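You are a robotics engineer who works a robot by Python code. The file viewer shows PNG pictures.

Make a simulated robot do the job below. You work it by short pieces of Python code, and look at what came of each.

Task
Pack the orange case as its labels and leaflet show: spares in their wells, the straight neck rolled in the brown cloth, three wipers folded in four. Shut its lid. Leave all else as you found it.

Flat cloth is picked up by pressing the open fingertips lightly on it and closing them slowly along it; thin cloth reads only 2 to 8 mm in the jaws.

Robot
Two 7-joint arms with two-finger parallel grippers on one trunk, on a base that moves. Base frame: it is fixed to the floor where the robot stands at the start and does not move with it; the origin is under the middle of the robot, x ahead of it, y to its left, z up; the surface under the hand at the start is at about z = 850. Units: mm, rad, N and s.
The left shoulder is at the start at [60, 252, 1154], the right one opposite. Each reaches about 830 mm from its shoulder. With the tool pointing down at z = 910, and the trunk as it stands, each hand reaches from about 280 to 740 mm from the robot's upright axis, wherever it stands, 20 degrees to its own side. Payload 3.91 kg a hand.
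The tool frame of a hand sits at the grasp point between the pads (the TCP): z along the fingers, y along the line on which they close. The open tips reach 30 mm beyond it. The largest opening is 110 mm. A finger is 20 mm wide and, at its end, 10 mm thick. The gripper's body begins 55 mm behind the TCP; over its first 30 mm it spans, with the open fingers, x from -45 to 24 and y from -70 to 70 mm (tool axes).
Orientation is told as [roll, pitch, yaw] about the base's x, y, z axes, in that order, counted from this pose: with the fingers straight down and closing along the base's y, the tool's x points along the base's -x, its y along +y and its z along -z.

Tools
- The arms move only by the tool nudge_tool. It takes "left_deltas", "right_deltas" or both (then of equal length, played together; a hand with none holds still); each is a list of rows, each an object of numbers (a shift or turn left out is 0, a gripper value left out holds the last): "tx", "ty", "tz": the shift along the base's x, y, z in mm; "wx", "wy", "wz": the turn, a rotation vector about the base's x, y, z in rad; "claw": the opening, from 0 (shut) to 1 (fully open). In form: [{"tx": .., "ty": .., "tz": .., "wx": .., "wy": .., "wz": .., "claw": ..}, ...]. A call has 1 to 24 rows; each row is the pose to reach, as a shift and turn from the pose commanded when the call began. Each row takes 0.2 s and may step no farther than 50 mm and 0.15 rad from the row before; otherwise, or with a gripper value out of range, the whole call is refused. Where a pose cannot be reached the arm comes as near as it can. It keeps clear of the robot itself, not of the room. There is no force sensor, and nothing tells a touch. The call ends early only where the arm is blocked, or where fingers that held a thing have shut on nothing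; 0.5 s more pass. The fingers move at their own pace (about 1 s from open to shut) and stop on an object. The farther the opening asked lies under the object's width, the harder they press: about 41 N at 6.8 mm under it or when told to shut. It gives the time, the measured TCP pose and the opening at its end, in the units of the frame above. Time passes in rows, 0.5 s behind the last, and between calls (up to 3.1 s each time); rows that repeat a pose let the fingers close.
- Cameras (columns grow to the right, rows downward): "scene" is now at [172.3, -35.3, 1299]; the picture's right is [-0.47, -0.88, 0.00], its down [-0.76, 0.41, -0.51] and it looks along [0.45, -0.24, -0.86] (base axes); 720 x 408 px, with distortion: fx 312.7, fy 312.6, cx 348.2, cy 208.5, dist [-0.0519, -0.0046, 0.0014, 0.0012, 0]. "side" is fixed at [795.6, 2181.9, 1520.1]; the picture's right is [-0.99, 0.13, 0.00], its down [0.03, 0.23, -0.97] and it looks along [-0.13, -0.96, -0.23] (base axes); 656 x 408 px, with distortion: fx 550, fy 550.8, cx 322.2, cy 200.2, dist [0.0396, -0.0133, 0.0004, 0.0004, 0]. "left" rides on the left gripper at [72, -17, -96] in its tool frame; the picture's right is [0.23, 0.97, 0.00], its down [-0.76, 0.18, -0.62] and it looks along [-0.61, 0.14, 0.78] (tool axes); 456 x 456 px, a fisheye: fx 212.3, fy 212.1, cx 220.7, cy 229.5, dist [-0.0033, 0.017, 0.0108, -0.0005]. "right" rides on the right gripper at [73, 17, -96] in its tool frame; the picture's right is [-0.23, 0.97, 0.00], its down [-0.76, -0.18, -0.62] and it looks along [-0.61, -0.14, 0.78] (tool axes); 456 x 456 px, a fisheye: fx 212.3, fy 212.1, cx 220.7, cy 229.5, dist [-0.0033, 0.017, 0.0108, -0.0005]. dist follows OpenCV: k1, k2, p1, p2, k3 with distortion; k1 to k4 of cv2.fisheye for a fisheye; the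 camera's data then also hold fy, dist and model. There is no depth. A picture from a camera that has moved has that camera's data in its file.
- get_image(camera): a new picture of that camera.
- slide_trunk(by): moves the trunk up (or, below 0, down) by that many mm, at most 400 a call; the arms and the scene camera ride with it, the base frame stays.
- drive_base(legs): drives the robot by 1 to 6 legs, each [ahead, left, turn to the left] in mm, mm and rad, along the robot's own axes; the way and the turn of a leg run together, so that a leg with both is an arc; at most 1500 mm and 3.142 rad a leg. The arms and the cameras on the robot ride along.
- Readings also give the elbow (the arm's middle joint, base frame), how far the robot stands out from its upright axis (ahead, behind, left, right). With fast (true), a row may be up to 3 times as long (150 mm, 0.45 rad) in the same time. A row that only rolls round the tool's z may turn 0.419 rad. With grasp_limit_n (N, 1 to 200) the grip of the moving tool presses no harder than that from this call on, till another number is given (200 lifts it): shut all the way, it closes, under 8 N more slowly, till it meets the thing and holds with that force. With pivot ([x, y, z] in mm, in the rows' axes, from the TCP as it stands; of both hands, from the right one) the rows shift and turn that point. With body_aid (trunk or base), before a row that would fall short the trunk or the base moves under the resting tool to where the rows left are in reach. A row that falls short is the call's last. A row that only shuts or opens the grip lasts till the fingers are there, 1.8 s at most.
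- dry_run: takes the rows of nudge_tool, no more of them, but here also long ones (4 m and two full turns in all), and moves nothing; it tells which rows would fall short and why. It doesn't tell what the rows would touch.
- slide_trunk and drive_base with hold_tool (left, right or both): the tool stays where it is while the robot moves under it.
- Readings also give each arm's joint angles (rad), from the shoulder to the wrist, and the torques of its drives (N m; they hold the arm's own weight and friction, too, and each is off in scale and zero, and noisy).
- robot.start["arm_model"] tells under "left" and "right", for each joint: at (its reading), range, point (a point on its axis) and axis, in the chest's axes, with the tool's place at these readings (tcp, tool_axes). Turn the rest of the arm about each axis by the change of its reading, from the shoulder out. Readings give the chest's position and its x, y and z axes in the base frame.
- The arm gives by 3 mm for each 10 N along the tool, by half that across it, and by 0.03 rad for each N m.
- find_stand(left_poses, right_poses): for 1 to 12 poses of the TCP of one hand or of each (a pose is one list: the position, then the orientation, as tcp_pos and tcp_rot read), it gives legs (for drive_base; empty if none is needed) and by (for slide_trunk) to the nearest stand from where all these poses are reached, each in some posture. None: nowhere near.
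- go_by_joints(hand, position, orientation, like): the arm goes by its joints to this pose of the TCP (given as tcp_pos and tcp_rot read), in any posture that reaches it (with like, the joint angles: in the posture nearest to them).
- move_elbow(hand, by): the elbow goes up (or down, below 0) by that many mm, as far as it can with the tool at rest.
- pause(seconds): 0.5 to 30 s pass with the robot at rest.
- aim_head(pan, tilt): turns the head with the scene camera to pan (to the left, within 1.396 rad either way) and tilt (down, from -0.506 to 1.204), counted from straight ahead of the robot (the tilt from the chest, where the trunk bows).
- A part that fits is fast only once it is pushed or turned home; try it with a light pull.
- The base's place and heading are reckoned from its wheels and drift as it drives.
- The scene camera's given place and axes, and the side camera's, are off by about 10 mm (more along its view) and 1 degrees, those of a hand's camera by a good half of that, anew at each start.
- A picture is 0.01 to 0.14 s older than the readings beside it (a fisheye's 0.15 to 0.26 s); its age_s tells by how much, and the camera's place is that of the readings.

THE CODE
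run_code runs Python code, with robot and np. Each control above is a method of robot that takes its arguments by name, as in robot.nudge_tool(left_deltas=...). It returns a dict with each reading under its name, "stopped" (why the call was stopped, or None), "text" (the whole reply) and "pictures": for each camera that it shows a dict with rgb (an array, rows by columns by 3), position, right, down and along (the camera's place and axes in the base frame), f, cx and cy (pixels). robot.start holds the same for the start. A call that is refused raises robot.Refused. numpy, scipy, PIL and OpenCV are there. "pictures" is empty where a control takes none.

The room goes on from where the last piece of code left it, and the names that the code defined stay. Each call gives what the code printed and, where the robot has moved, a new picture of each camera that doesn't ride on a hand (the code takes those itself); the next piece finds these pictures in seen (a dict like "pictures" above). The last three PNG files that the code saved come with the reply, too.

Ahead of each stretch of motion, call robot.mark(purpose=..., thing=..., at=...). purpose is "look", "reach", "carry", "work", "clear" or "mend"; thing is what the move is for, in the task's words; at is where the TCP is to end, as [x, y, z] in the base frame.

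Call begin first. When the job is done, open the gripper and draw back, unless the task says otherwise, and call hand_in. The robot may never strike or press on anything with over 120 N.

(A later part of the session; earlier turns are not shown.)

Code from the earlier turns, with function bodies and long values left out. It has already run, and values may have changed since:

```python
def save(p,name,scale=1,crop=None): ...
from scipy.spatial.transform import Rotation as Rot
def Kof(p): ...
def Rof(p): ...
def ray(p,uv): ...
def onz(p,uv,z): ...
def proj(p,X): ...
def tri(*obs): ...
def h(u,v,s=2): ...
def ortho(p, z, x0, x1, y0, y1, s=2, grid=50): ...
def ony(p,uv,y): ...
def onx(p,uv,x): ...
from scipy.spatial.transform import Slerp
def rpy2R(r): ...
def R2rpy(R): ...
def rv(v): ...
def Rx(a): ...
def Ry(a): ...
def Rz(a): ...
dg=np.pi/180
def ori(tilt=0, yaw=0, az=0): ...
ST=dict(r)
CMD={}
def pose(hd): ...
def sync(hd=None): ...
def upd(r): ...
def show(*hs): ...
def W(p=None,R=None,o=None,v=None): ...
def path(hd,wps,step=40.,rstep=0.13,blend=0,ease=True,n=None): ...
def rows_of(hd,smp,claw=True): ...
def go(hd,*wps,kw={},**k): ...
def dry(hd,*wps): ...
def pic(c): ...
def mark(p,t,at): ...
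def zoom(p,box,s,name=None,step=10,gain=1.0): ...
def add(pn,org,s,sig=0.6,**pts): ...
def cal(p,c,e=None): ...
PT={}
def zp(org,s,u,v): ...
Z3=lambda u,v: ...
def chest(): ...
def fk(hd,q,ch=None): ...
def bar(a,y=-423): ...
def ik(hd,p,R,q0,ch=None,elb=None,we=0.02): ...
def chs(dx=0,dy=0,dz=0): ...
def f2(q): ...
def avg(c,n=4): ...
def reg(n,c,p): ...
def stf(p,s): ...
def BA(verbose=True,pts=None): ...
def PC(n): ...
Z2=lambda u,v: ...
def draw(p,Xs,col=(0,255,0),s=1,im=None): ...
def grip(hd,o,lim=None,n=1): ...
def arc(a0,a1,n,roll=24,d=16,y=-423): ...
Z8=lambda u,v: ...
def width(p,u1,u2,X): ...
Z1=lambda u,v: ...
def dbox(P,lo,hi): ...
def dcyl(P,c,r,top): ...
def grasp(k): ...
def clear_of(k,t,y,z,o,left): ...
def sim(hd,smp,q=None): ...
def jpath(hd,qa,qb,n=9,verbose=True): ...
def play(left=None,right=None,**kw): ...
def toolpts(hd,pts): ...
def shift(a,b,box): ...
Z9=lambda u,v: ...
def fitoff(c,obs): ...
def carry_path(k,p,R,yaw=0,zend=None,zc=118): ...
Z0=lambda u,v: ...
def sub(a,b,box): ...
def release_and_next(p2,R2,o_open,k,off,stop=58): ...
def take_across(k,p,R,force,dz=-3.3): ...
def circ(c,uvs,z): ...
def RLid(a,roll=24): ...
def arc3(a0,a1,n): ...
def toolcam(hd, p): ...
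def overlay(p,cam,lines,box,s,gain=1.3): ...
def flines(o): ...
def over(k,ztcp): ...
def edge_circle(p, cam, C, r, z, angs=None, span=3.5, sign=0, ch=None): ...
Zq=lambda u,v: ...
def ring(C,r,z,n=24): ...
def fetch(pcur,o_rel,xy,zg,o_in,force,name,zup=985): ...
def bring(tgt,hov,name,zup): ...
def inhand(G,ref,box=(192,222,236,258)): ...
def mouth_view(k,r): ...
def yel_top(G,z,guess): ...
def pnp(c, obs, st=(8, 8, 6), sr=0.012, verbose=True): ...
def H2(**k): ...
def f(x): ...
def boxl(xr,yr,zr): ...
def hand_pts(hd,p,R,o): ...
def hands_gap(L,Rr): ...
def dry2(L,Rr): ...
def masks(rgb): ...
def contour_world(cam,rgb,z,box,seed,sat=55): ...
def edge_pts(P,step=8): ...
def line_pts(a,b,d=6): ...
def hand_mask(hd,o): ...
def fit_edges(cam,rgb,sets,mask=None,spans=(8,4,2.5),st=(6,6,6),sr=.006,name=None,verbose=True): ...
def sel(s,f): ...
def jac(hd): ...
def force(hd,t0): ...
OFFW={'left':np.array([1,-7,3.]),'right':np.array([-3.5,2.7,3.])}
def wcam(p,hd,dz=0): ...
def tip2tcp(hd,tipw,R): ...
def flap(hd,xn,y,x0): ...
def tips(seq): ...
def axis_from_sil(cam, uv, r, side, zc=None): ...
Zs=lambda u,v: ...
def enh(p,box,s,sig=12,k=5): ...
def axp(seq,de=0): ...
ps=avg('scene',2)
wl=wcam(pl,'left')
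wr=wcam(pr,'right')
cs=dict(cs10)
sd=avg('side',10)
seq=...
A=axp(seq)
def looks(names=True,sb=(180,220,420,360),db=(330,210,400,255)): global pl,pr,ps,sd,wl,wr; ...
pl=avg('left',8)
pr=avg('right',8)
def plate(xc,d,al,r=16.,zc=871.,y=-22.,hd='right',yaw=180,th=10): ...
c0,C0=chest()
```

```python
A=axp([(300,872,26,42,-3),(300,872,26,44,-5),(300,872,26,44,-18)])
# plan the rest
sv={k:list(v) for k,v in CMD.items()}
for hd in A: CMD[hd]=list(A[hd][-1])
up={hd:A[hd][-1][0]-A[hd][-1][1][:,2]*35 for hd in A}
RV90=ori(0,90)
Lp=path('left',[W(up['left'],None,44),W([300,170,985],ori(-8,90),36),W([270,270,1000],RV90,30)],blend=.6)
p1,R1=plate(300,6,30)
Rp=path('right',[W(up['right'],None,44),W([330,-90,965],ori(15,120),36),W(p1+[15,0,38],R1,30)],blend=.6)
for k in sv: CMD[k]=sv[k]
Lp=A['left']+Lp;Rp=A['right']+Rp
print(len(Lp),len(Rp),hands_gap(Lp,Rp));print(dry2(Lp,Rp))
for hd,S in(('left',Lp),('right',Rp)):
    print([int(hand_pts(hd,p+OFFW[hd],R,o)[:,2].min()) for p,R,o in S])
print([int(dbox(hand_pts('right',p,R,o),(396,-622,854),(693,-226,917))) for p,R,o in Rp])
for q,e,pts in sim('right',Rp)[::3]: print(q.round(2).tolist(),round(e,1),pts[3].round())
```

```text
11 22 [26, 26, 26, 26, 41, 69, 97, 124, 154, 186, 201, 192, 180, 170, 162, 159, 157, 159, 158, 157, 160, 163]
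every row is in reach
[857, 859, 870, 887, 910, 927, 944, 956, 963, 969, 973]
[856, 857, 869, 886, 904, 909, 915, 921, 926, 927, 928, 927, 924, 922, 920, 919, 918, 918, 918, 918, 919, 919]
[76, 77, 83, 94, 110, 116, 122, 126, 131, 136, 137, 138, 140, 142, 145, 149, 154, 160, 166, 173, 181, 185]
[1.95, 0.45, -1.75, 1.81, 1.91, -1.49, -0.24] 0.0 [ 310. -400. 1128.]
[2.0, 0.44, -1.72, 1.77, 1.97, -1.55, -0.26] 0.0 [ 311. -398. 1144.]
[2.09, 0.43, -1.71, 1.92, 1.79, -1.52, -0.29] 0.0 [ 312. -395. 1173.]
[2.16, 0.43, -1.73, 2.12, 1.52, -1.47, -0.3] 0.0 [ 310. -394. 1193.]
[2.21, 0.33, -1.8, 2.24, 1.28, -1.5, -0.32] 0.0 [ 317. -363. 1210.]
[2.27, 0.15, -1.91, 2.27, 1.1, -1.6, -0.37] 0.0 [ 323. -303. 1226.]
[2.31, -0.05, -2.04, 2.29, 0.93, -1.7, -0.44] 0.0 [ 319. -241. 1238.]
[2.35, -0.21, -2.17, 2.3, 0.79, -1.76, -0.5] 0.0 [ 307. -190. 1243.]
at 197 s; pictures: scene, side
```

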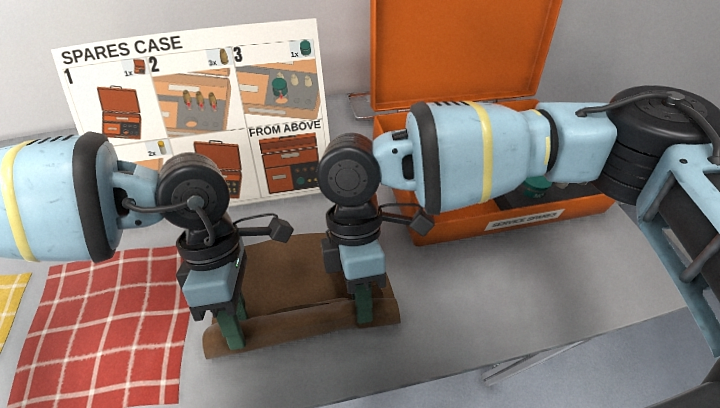

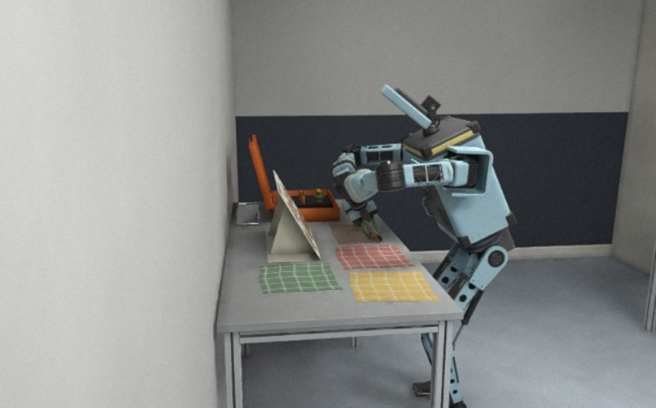

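```python
mark('clear','straight neck in the brown cloth',Rp[10][0])
ok=play(left=Lp[:3],right=Rp[:3],grasp_limit_n=200)
print(ST['left_opening'],ST['right_opening'])
if ok and min(ST['left_opening'],ST['right_opening'])>40:
    play(left=Lp[3:11],right=Rp[3:11])
show();looks()
```

```text
44.5 44.5
left pos [270.7, 270.5, 1000.9] rot [0.004, 0.0, 1.573] open 30.4 elb [113.0, 536.0, 1192.0] 
   q [2.428, 1.3, -1.874, 2.442, -1.422, 1.552, -0.44] tq [8.75, -0.74, 6.13, -1.53, 0.41, -0.26, -0.45] 
   cmd [ 270.  270. 1000.]
right pos [330.2, -91.0, 963.0] rot [-0.192, 0.115, 2.049] open 37.4 elb [310.0, -391.9, 1198.9] 
   q [2.171, 0.422, -1.744, 2.189, 1.41, -1.454, -0.288] tq [13.85, -0.12, 8.39, -0.73, -0.13, -0.2, -0.09] 
   cmd [330.4 -91.1 963.5]
t 200.4 stopped None base [-58.0, -29.7, -0.008] chest [-18.6, -29.0, 1161.9]
at 200 s; pictures: scene, side, lr.png, s.png, sd.png
```

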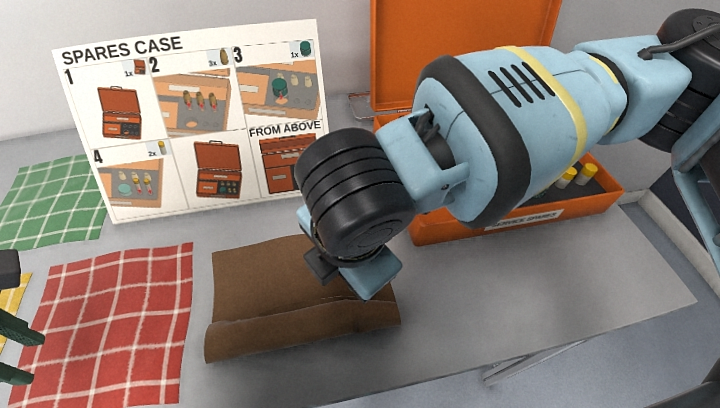

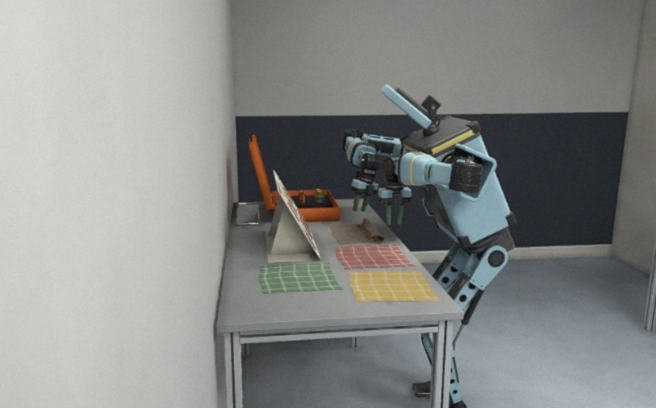

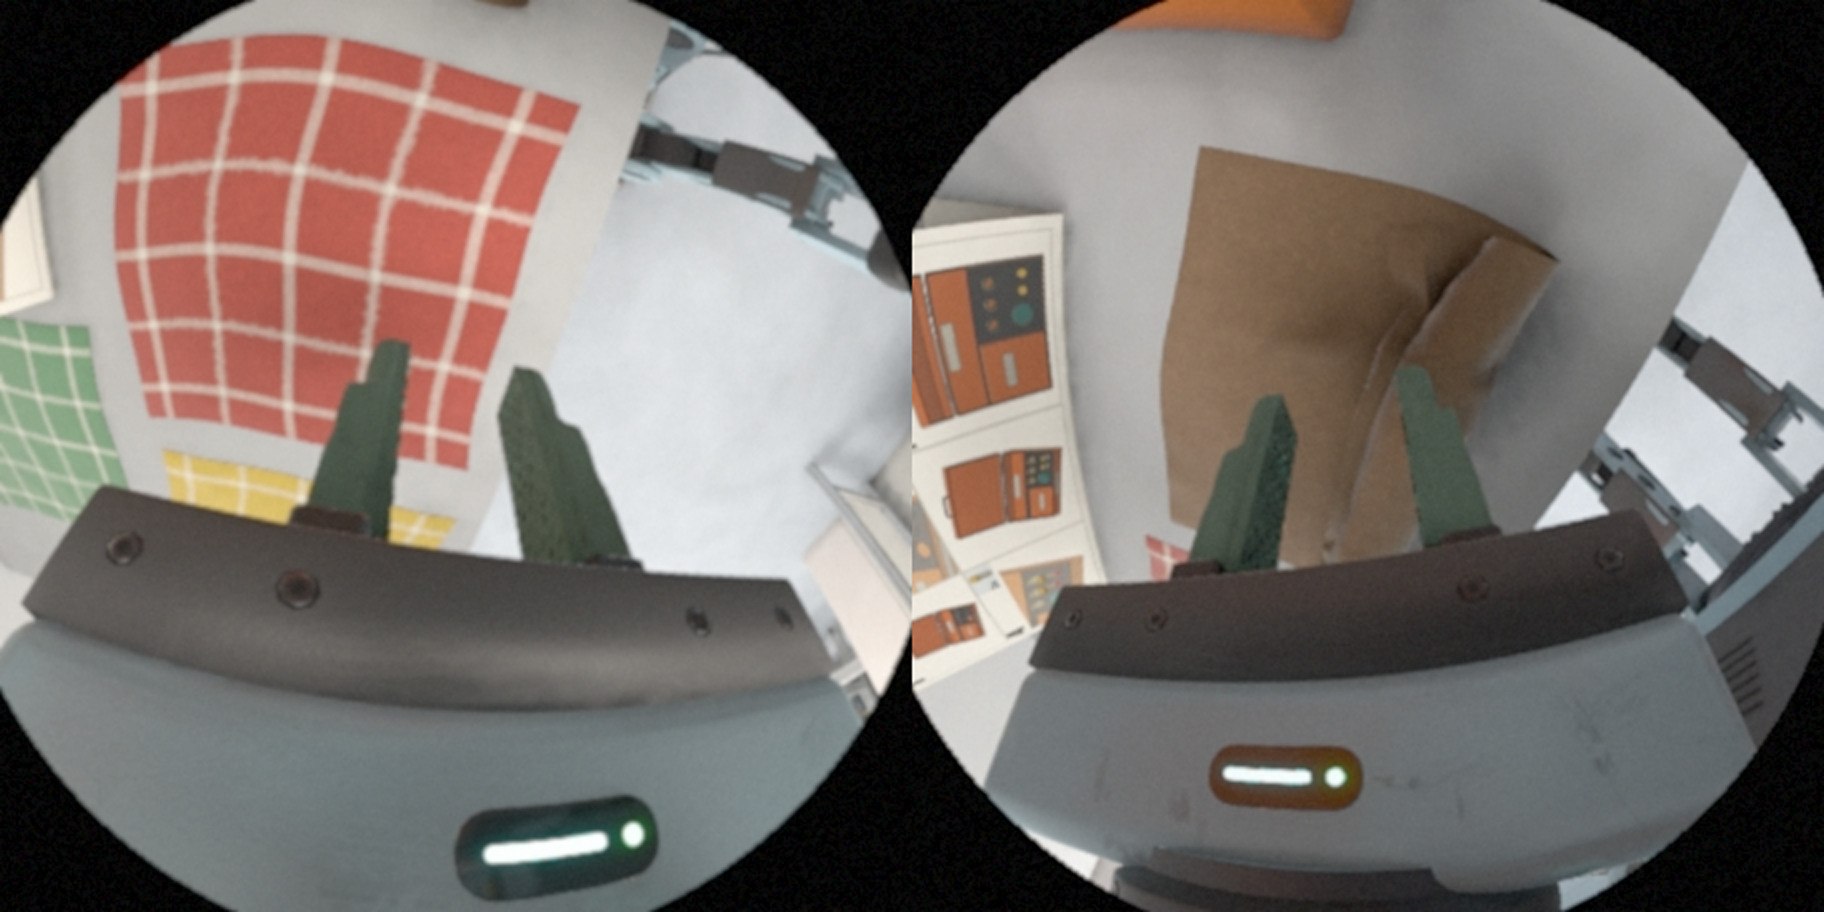

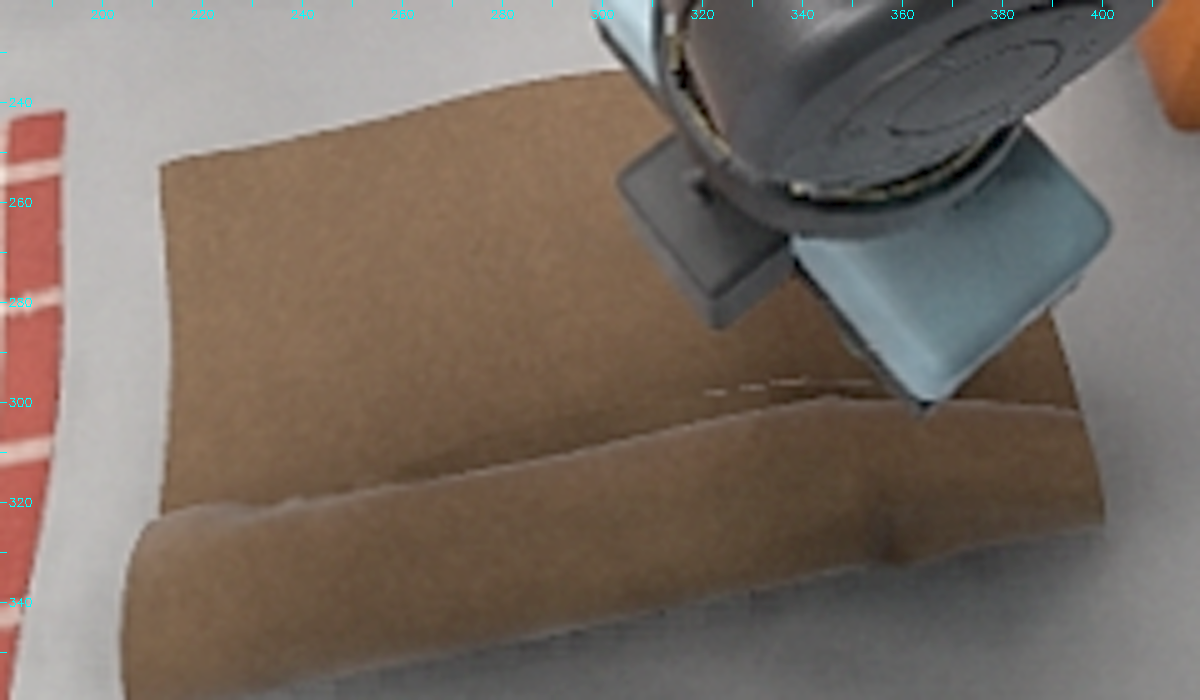

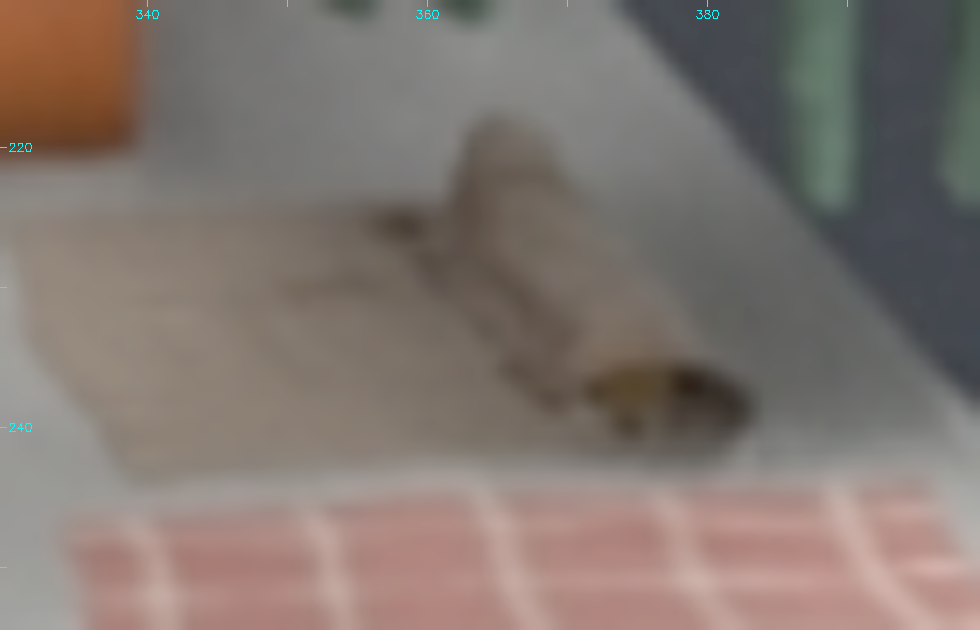

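```python
for uv in [(230,321),(260,315),(290,309.5),(320,303),(345,299)]:
    print('scene front sil',[axis_from_sil(cs,uv,r,-1,855.3+r+1).round(1).tolist() for r in (15,17)])
for uv in [(250,354),(290,345),(330,337),(360,332)]:
    print('scene back',onz(cs,uv,864).round())
o1=ortho(wr,885,250,480,-190,130,3);o2=ortho(cs,885,250,480,-190,130,3)
save((255*(np.vstack([o1,o2])/255.)**(1/1.6)).astype(np.uint8),'o.png')
zoom(pr,(180,100,340,300),5,'r.png',gain=2.0)
```

```text
scene front sil [[302.8, 78.3], [299.8, 77.5]]
scene front sil [[303.6, 36.1], [300.7, 35.5]]
scene front sil [[303.6, -6.8], [300.7, -7.1]]
scene front sil [[305.0, -50.6], [302.0, -50.6]]
scene front sil [[303.9, -87.4], [300.9, -87.2]]
scene back [270.  54. 864.]
scene back [272.  -1. 864.]
scene back [272. -57. 864.]
scene back [ 271. -100.  864.]
at 200 s; pictures: o.png, r.png
```

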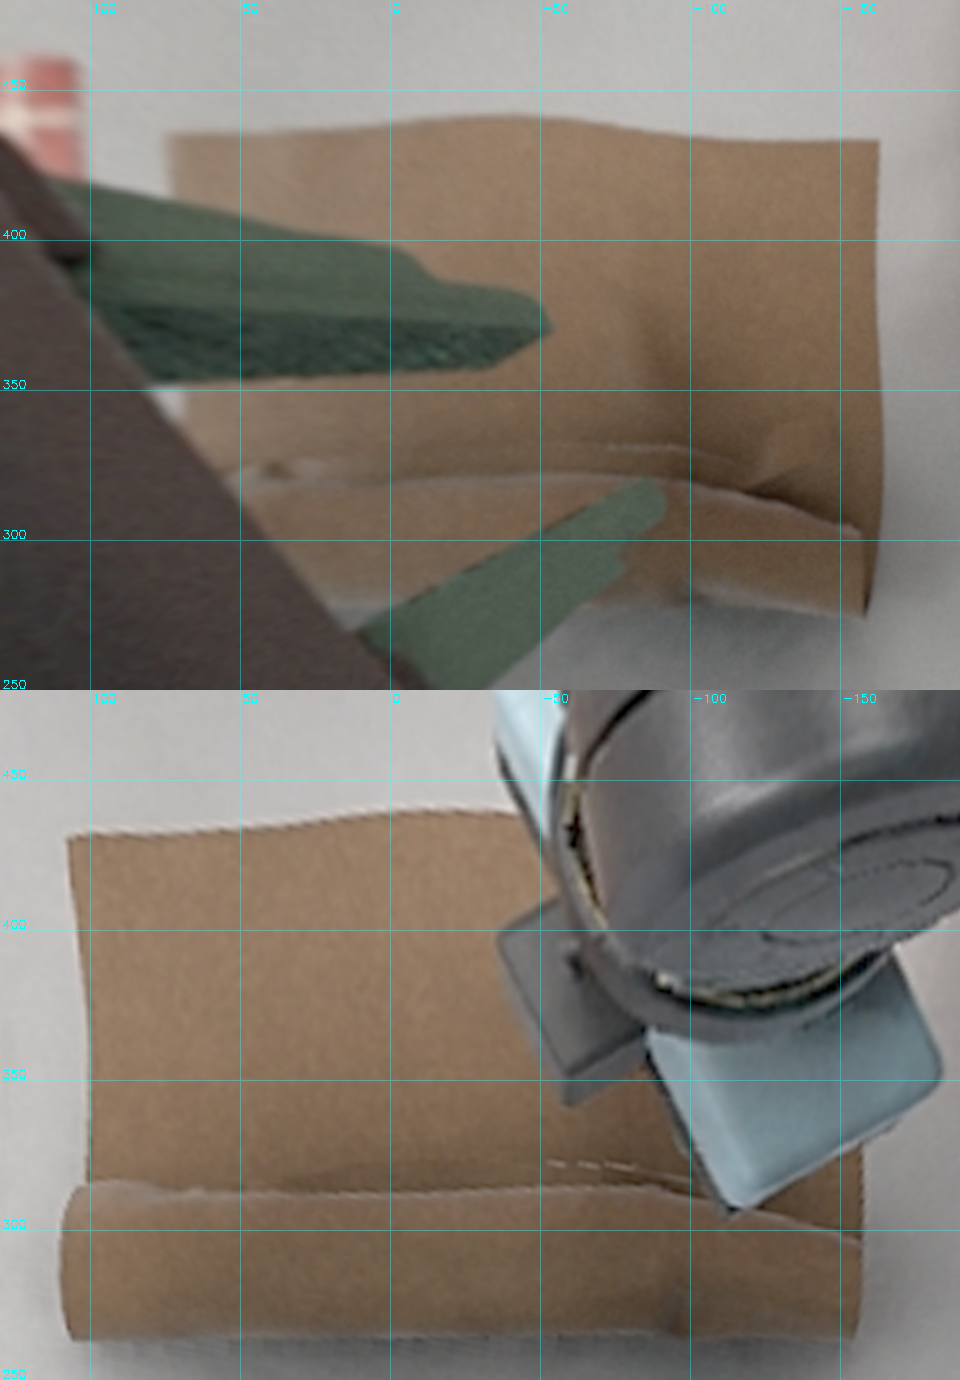

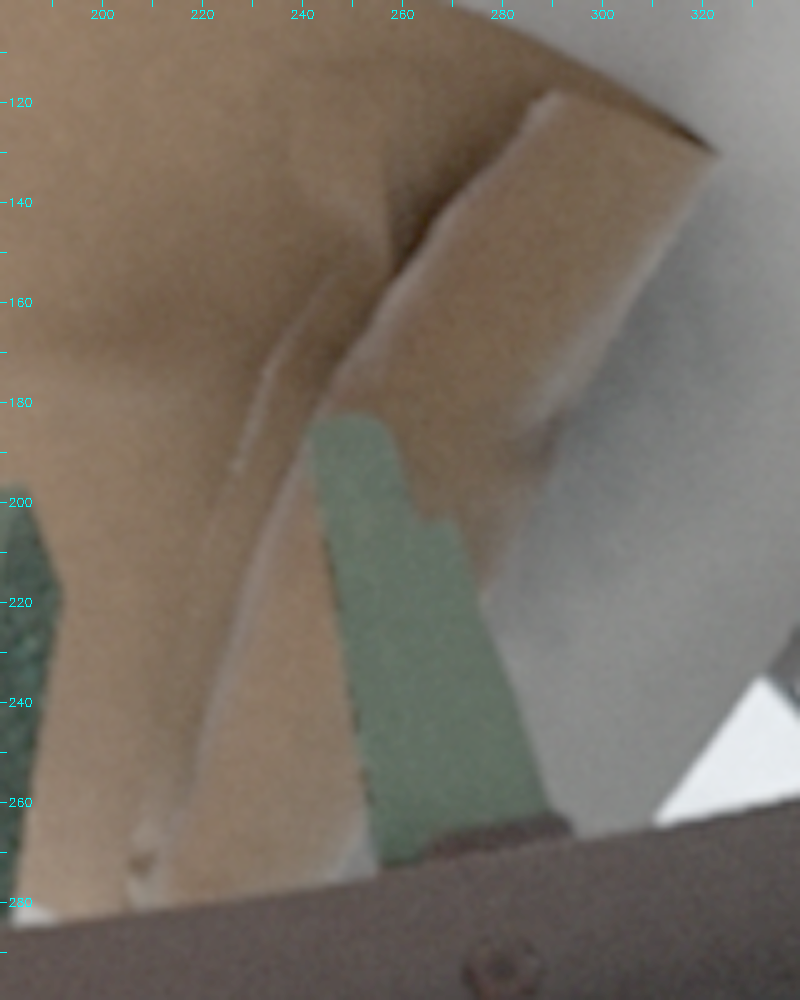

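```python
mark('reach','straight neck in the brown cloth',Rp[-1][0])
play(right=Rp[11:])
show('right');looks()
Xs=[[302,y,871] for y in range(-120,90,10)]+[[302+17,y,871] for y in range(-120,90,10)]
im=draw(wr,Xs);save((255*(im/255.)**(1/1.5)).astype(np.uint8),'lr.png',2)
```

```text
right pos [310.6, -25.3, 942.8] rot [0.0, 1.044, -3.138] open 31.6 elb [310.1, -195.1, 1237.0] 
   q [2.325, -0.19, -2.159, 2.302, 0.777, -1.775, -0.522] tq [11.55, 2.77, 6.33, -0.23, -0.4, -0.77, -0.12] 
   cmd [310.7 -24.7 943. ]
t 203.0 stopped None base [-58.0, -29.7, -0.008] chest [-18.6, -29.1, 1161.8]
at 203 s; pictures: scene, side, s.png, sd.png, lr.png
```

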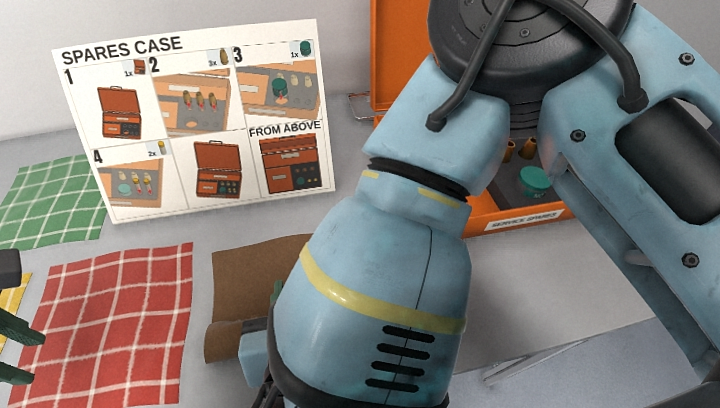

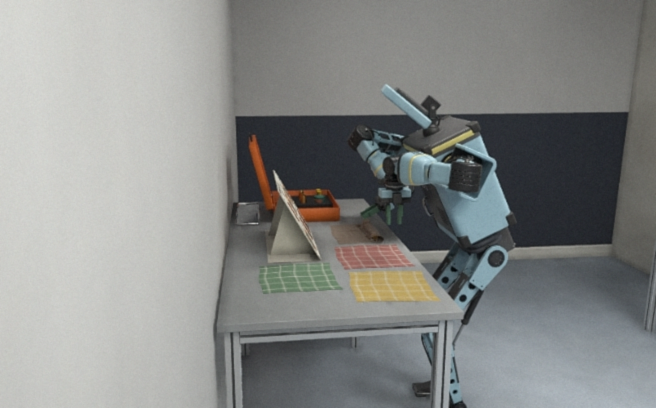

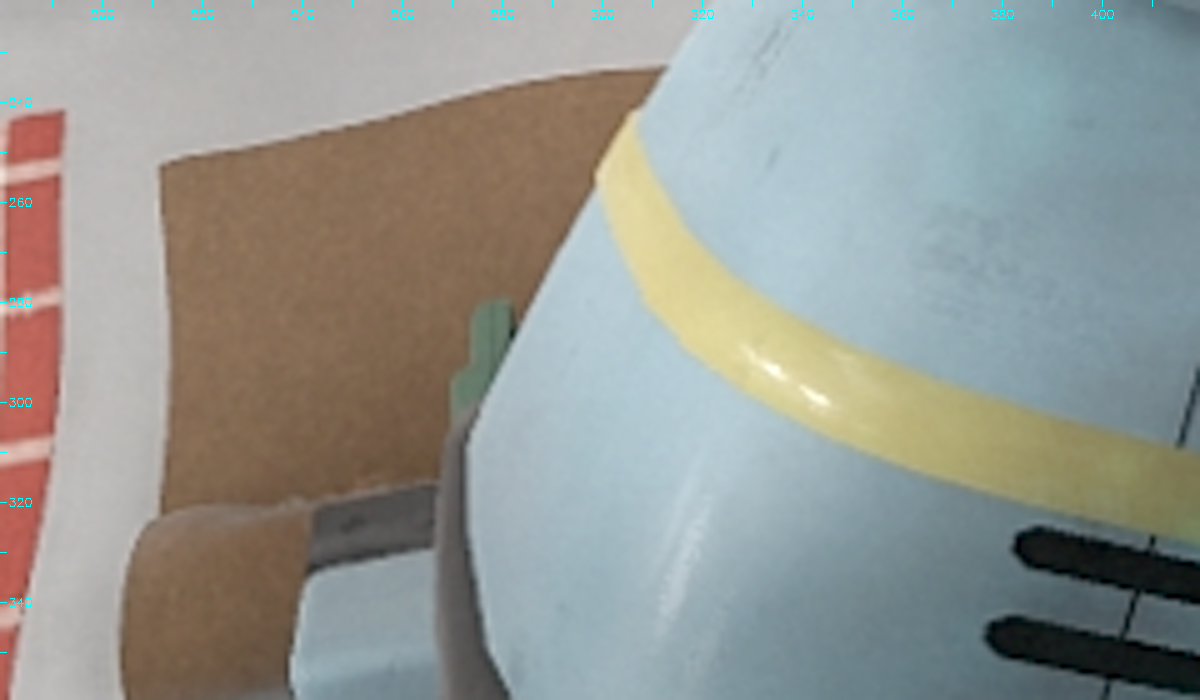

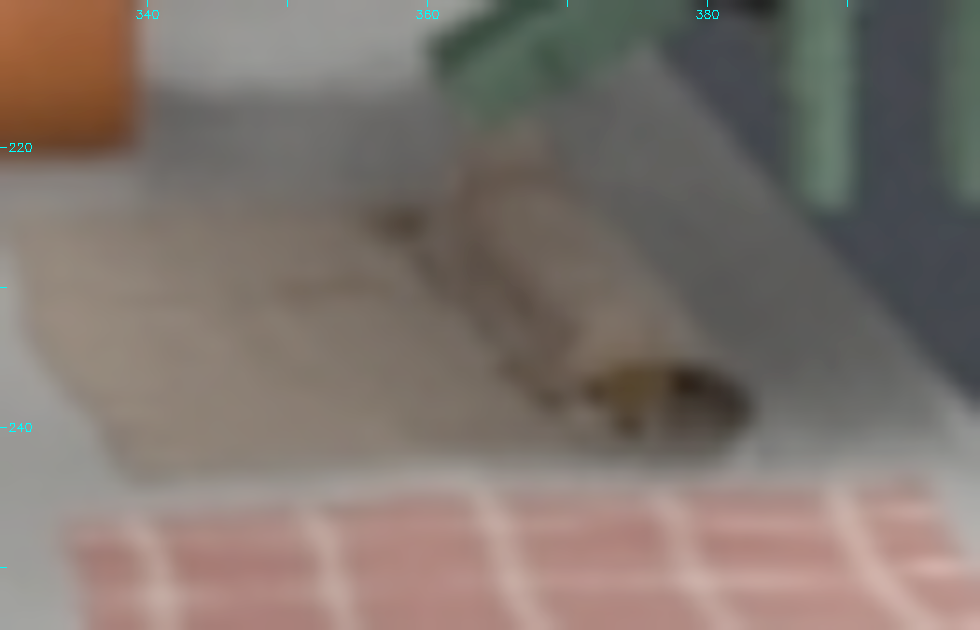

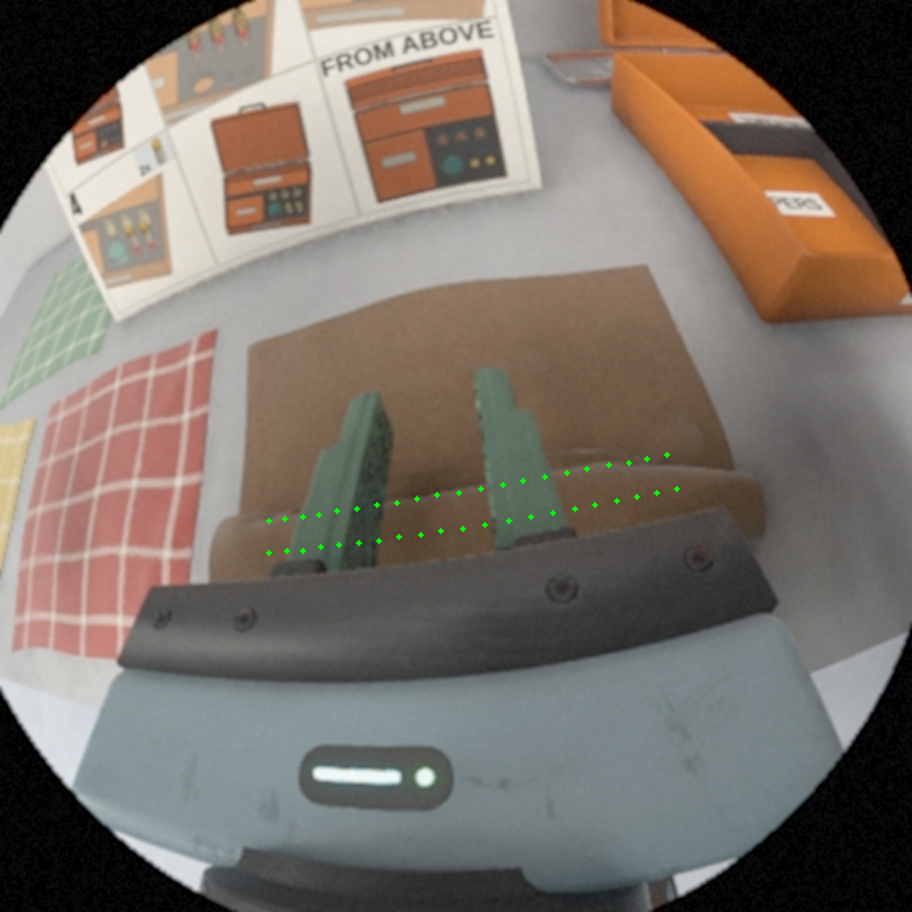

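```python
print({k:np.round(v,1).tolist() for k,v in PT.items()})
zoom(pr,(0,60,130,340),4,'a.png');zoom(pr,(250,60,440,180),5,'b.png')
q=pnp(wr,H2(lBR=(541,188),lBL=(117,321),rFR=(217,330),rFL=(51,404),rNL=(12,650),wFR=(822,194),wNR=(835,217)))
print(q['told2w'](pose('right')[0]+OFFW['right'])-pose('right')[0])
```

```text
{'bFL': [526.6, 115.2, 854.5], 'bFR': [524.4, -166.3, 854.4], 'big': [458.0, -470.2, 891.0], 'cFL': [690.3, -225.5, 916.7], 'cFR': [693.1, -621.9, 916.8], 'cNL': [395.8, -225.2, 916.8], 'cNR': [395.8, -619.6, 916.6], 'f1': [429.4, -345.8, 1099.5], 'f2': [409.8, -345.7, 1099.7], 'f3': [429.6, -466.0, 1099.7], 'f4': [410.7, -465.7, 1100.1], 'f5': [410.5, -355.1, 1100.1], 'f6': [428.7, -355.1, 1099.1], 'fb': [585.2, -409.6, 860.1], 'fi': [583.8, -408.3, 891.2], 'gNL': [511.0, 576.0, 854.2], 'gNR': [520.9, 328.3, 854.3], 'lBL': [547.1, 306.1, 857.7], 'lBR': [546.3, -112.9, 858.4], 'n1': [540.7, -457.7, 891.3], 'n2': [540.5, -512.2, 891.5], 'n3': [540.6, -567.1, 891.7], 'rFL': [474.2, 401.6, 854.4], 'rFR': [479.6, 154.1, 854.5], 'rNL': [223.2, 396.6, 854.5], 'tFL': [676.3, -358.3, 860.4], 'tFR': [675.9, -489.2, 860.3], 'tNL': [645.5, -357.6, 860.4], 'tNR': [645.8, -488.2, 860.3], 'v1': [453.2, -534.2, 891.6], 'v2': [453.2, -580.5, 891.4], 'vial': [796.0, -223.5, 928.2], 'wFL': [528.3, -269.6, 860.5], 'wFR': [528.4, -370.1, 860.2], 'wNL': [497.6, -269.1, 860.2], 'wNR': [498.1, -369.4, 860.1], 'yFL': [483.5, 680.8, 854.6], 'yFR': [468.0, 433.4, 854.5], 'yNR': [217.0, 449.3, 854.4], 'hL': [789.4, -366.7, 1238.1], 'hR': [792.8, -478.0, 1237.7], 'lidTL': [766.9, -227.5, 1209.9], 'jar': [822.9, -502.3, 915.9], 'nA': [826.5, -316.7, 928.5], 'nB': [838.5, -414.4, 928.6], 'nC': [789.2, -411.1, 928.6], 'vial2': [777.3, -263.4, 928.3], 'tcorner': [195.4, -661.2, 854.4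], 'neckR': [310.6, -417.4, 869.3], 'sTL': [395.8, -349.2, 897.3], 'sTR': [395.8, -503.6, 892.1], 'sBL': [395.8, -351.6, 867.5], 'sBR': [395.8, -510.0, 861.9], 'stvial2': [262.0, -618.0, 926.3], 'stvial': [262.0, -562.0, 926.3], 'stnA': [335.0, -618.0, 926.3], 'stnC': [333.0, -555.0, 926.3], 'stnB': [326.0, -493.0, 926.3], 'stjar': [255, -492, 914], 'bNR': [223.0, -158.4, 854.6], 'cbNL': [396.5, -226.5, 854.6]}
pnp d [-0.7 -3.1 -1.2] rot [-0.03, 0.15, 1.0] res 1.7
[-4.8  0.3 -0.9]
at 203 s; pictures: a.png, b.png
```

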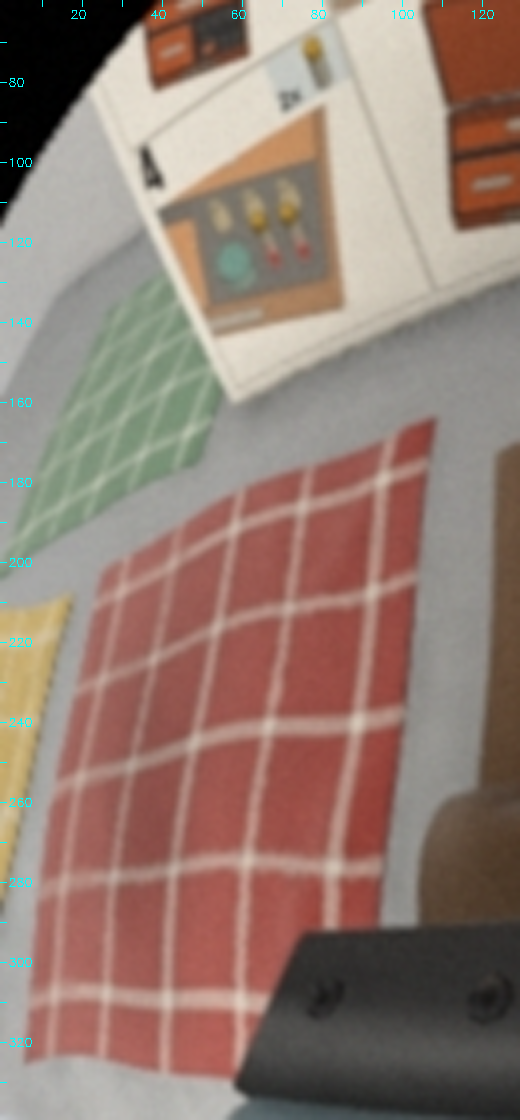

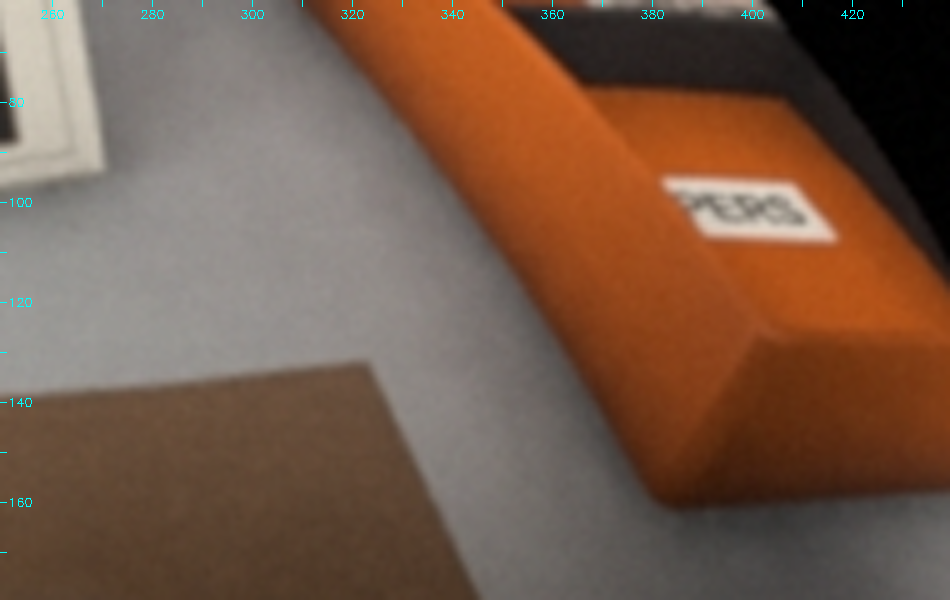

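```python
OFFW['right']=np.array([-4,1.5,0.])
t0=np.array(ST['right_joint torques'])
pa,Ra=plate(302,6,30,r=21);pb,Rb=plate(302,6,30,r=13.5)
mark('reach','straight neck in the brown cloth',pb)
S=path('right',[W(pa,Ra,30,v=16),W(pb,Rb,30,v=5)],ease=False)
play(right=S)
def defl(hd='right'):
    p,R=pose(hd);d=p-CMD[hd][0];w=Rot.from_matrix(R@CMD[hd][1].T).as_rotvec()
    print(hd,'defl',d.round(1).tolist(),'rot',(w/dg).round(2).tolist())
defl();print(force('right',t0));looks()
```

```text
right defl [0.2, 0.0, 0.5] rot [-0.14, 0.07, 0.07]
([4.1, 0.3, -2.7], -0.3, [-0.48, -1.55, 0.08, 1.27, -0.01, -0.1, 0.05])
at 204 s; pictures: scene, side, lr.png, s.png, sd.png
```

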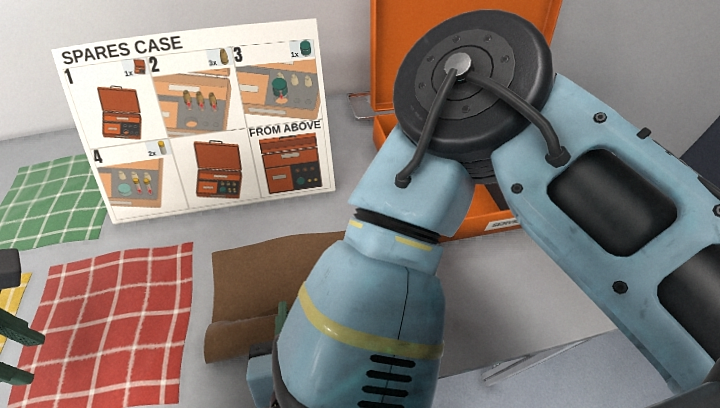

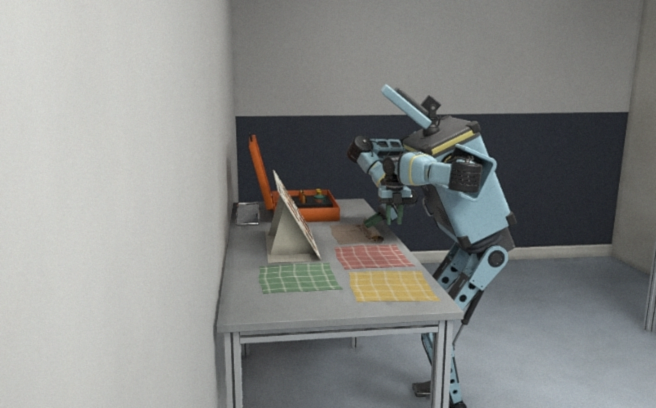

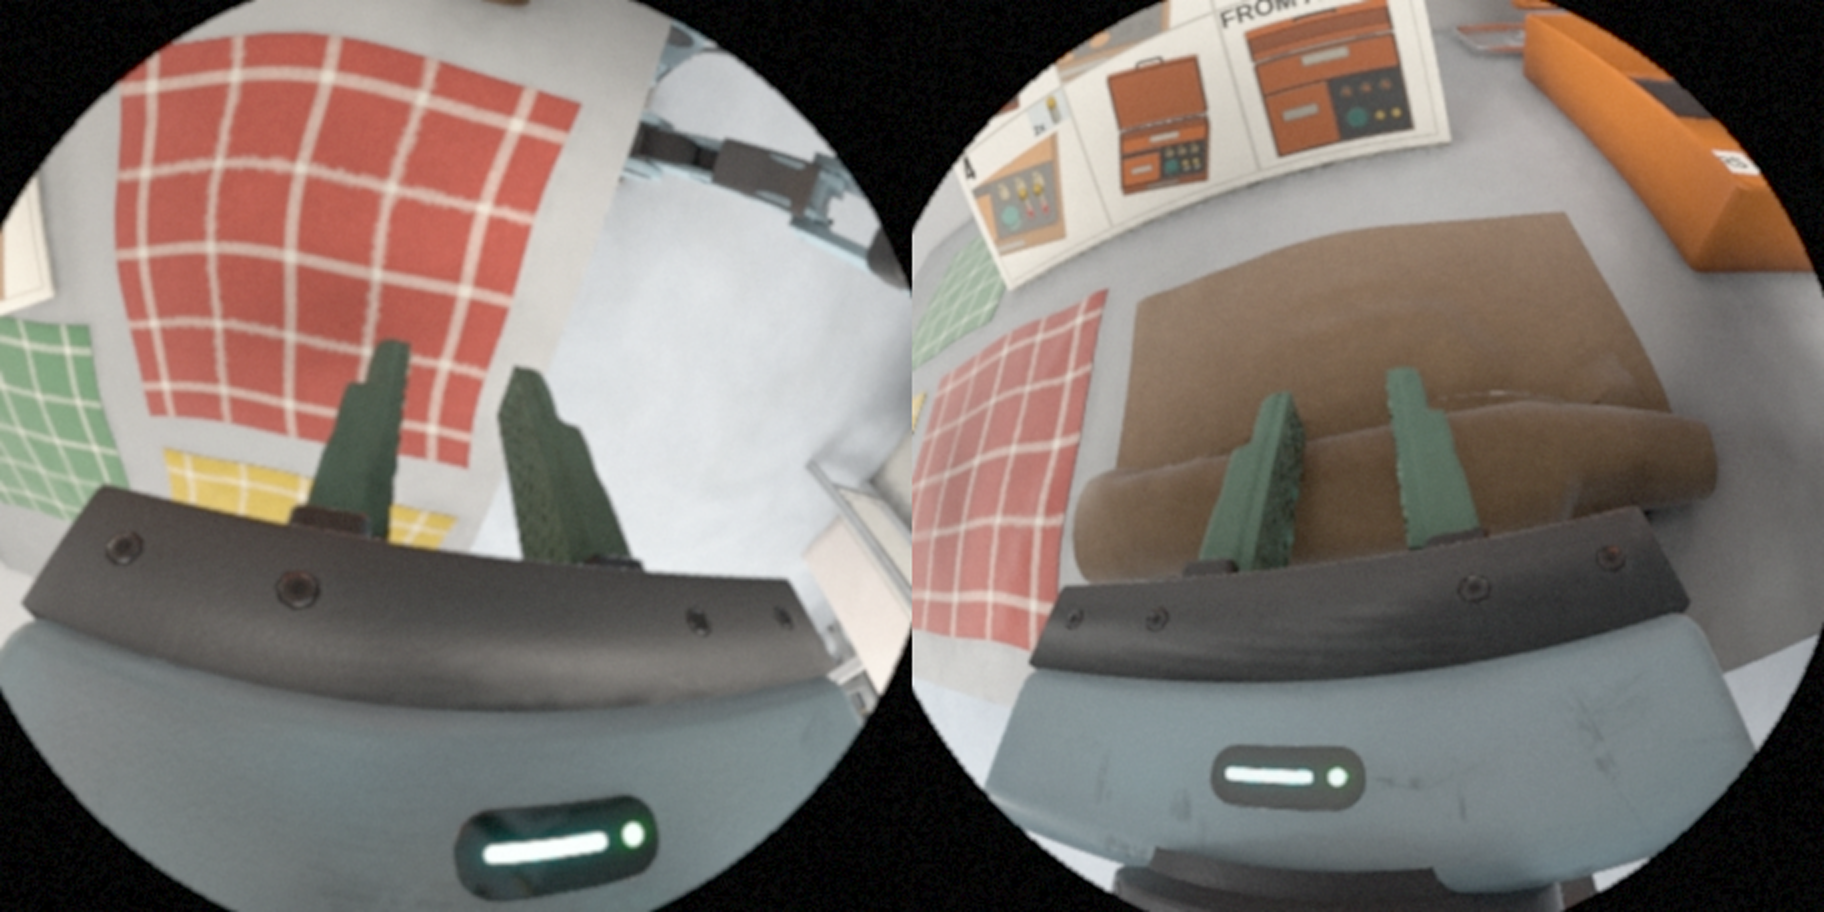

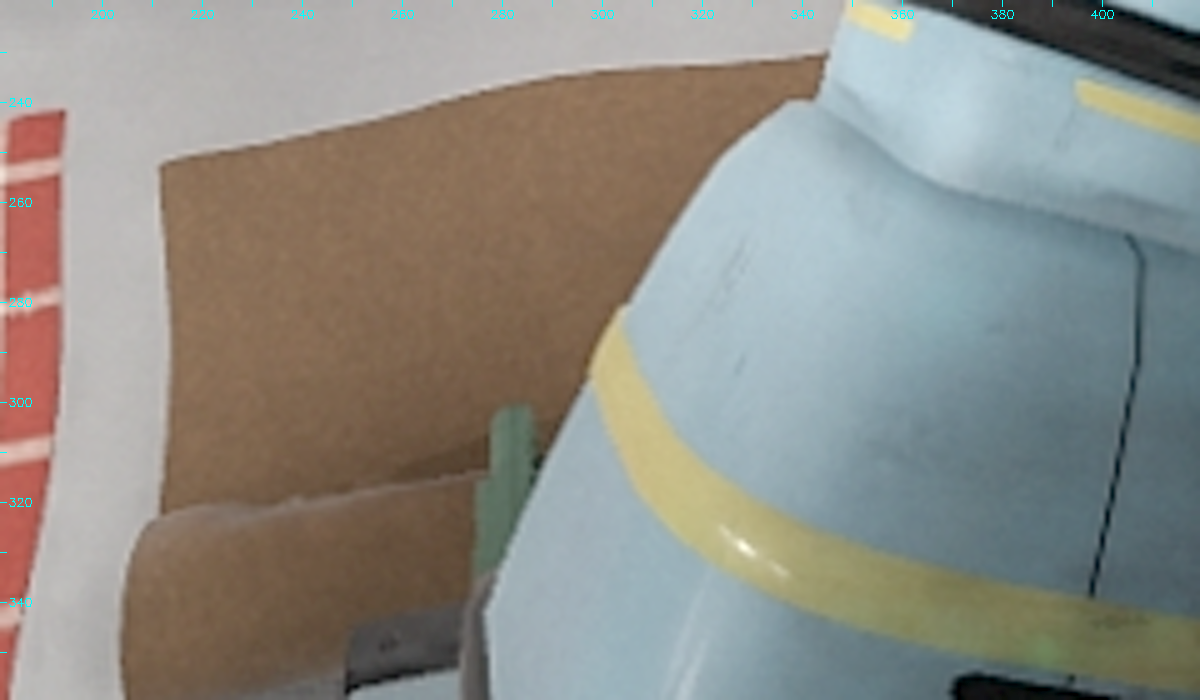

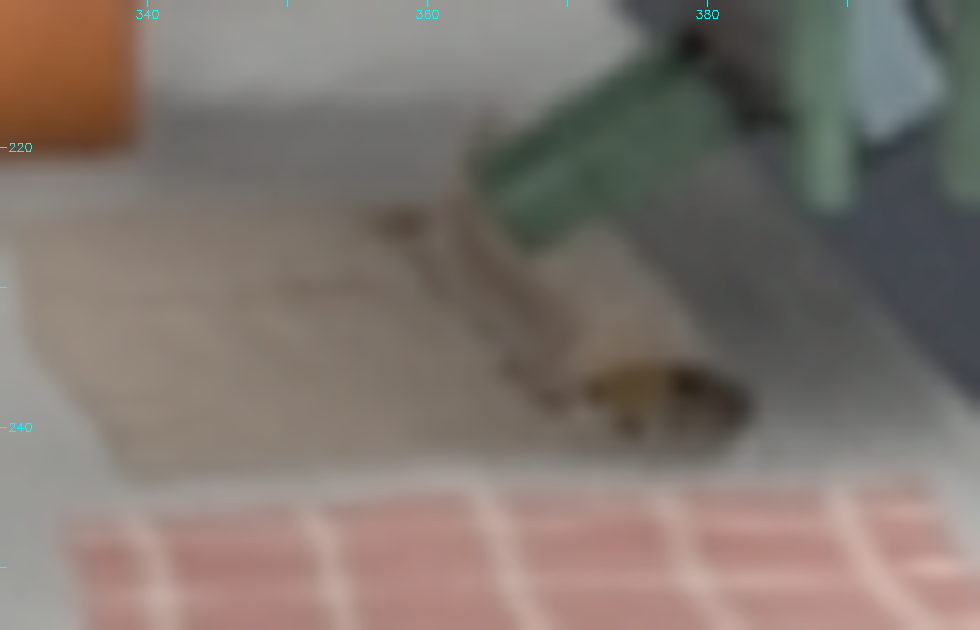

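```python
pr0=pr;ps0=ps;t0=np.array(ST['right_joint torques'])
pb,Rb=plate(302,6,30,r=10.3)
mark('work','roll the straight neck in the brown cloth',pb)
play(right=[(pb,Rb,30)])
defl();print(force('right',t0));looks()
d=np.abs(ps['rgb'].astype(int)-ps0['rgb']).sum(2);zoom(np.dstack([np.clip(d*3,0,255)]*3).astype(np.uint8),(180,220,420,380),4,'sd.png')
```

```text
right defl [0.0, 0.4, -0.1] rot [-0.12, 0.18, -0.11]
([0.3, -0.2, 0.9], 1.1, [-0.39, -0.19, -0.39, 0.32, 0.03, 0.2, -0.02])
at 205 s; pictures: scene, side, lr.png, s.png, sd.png
```

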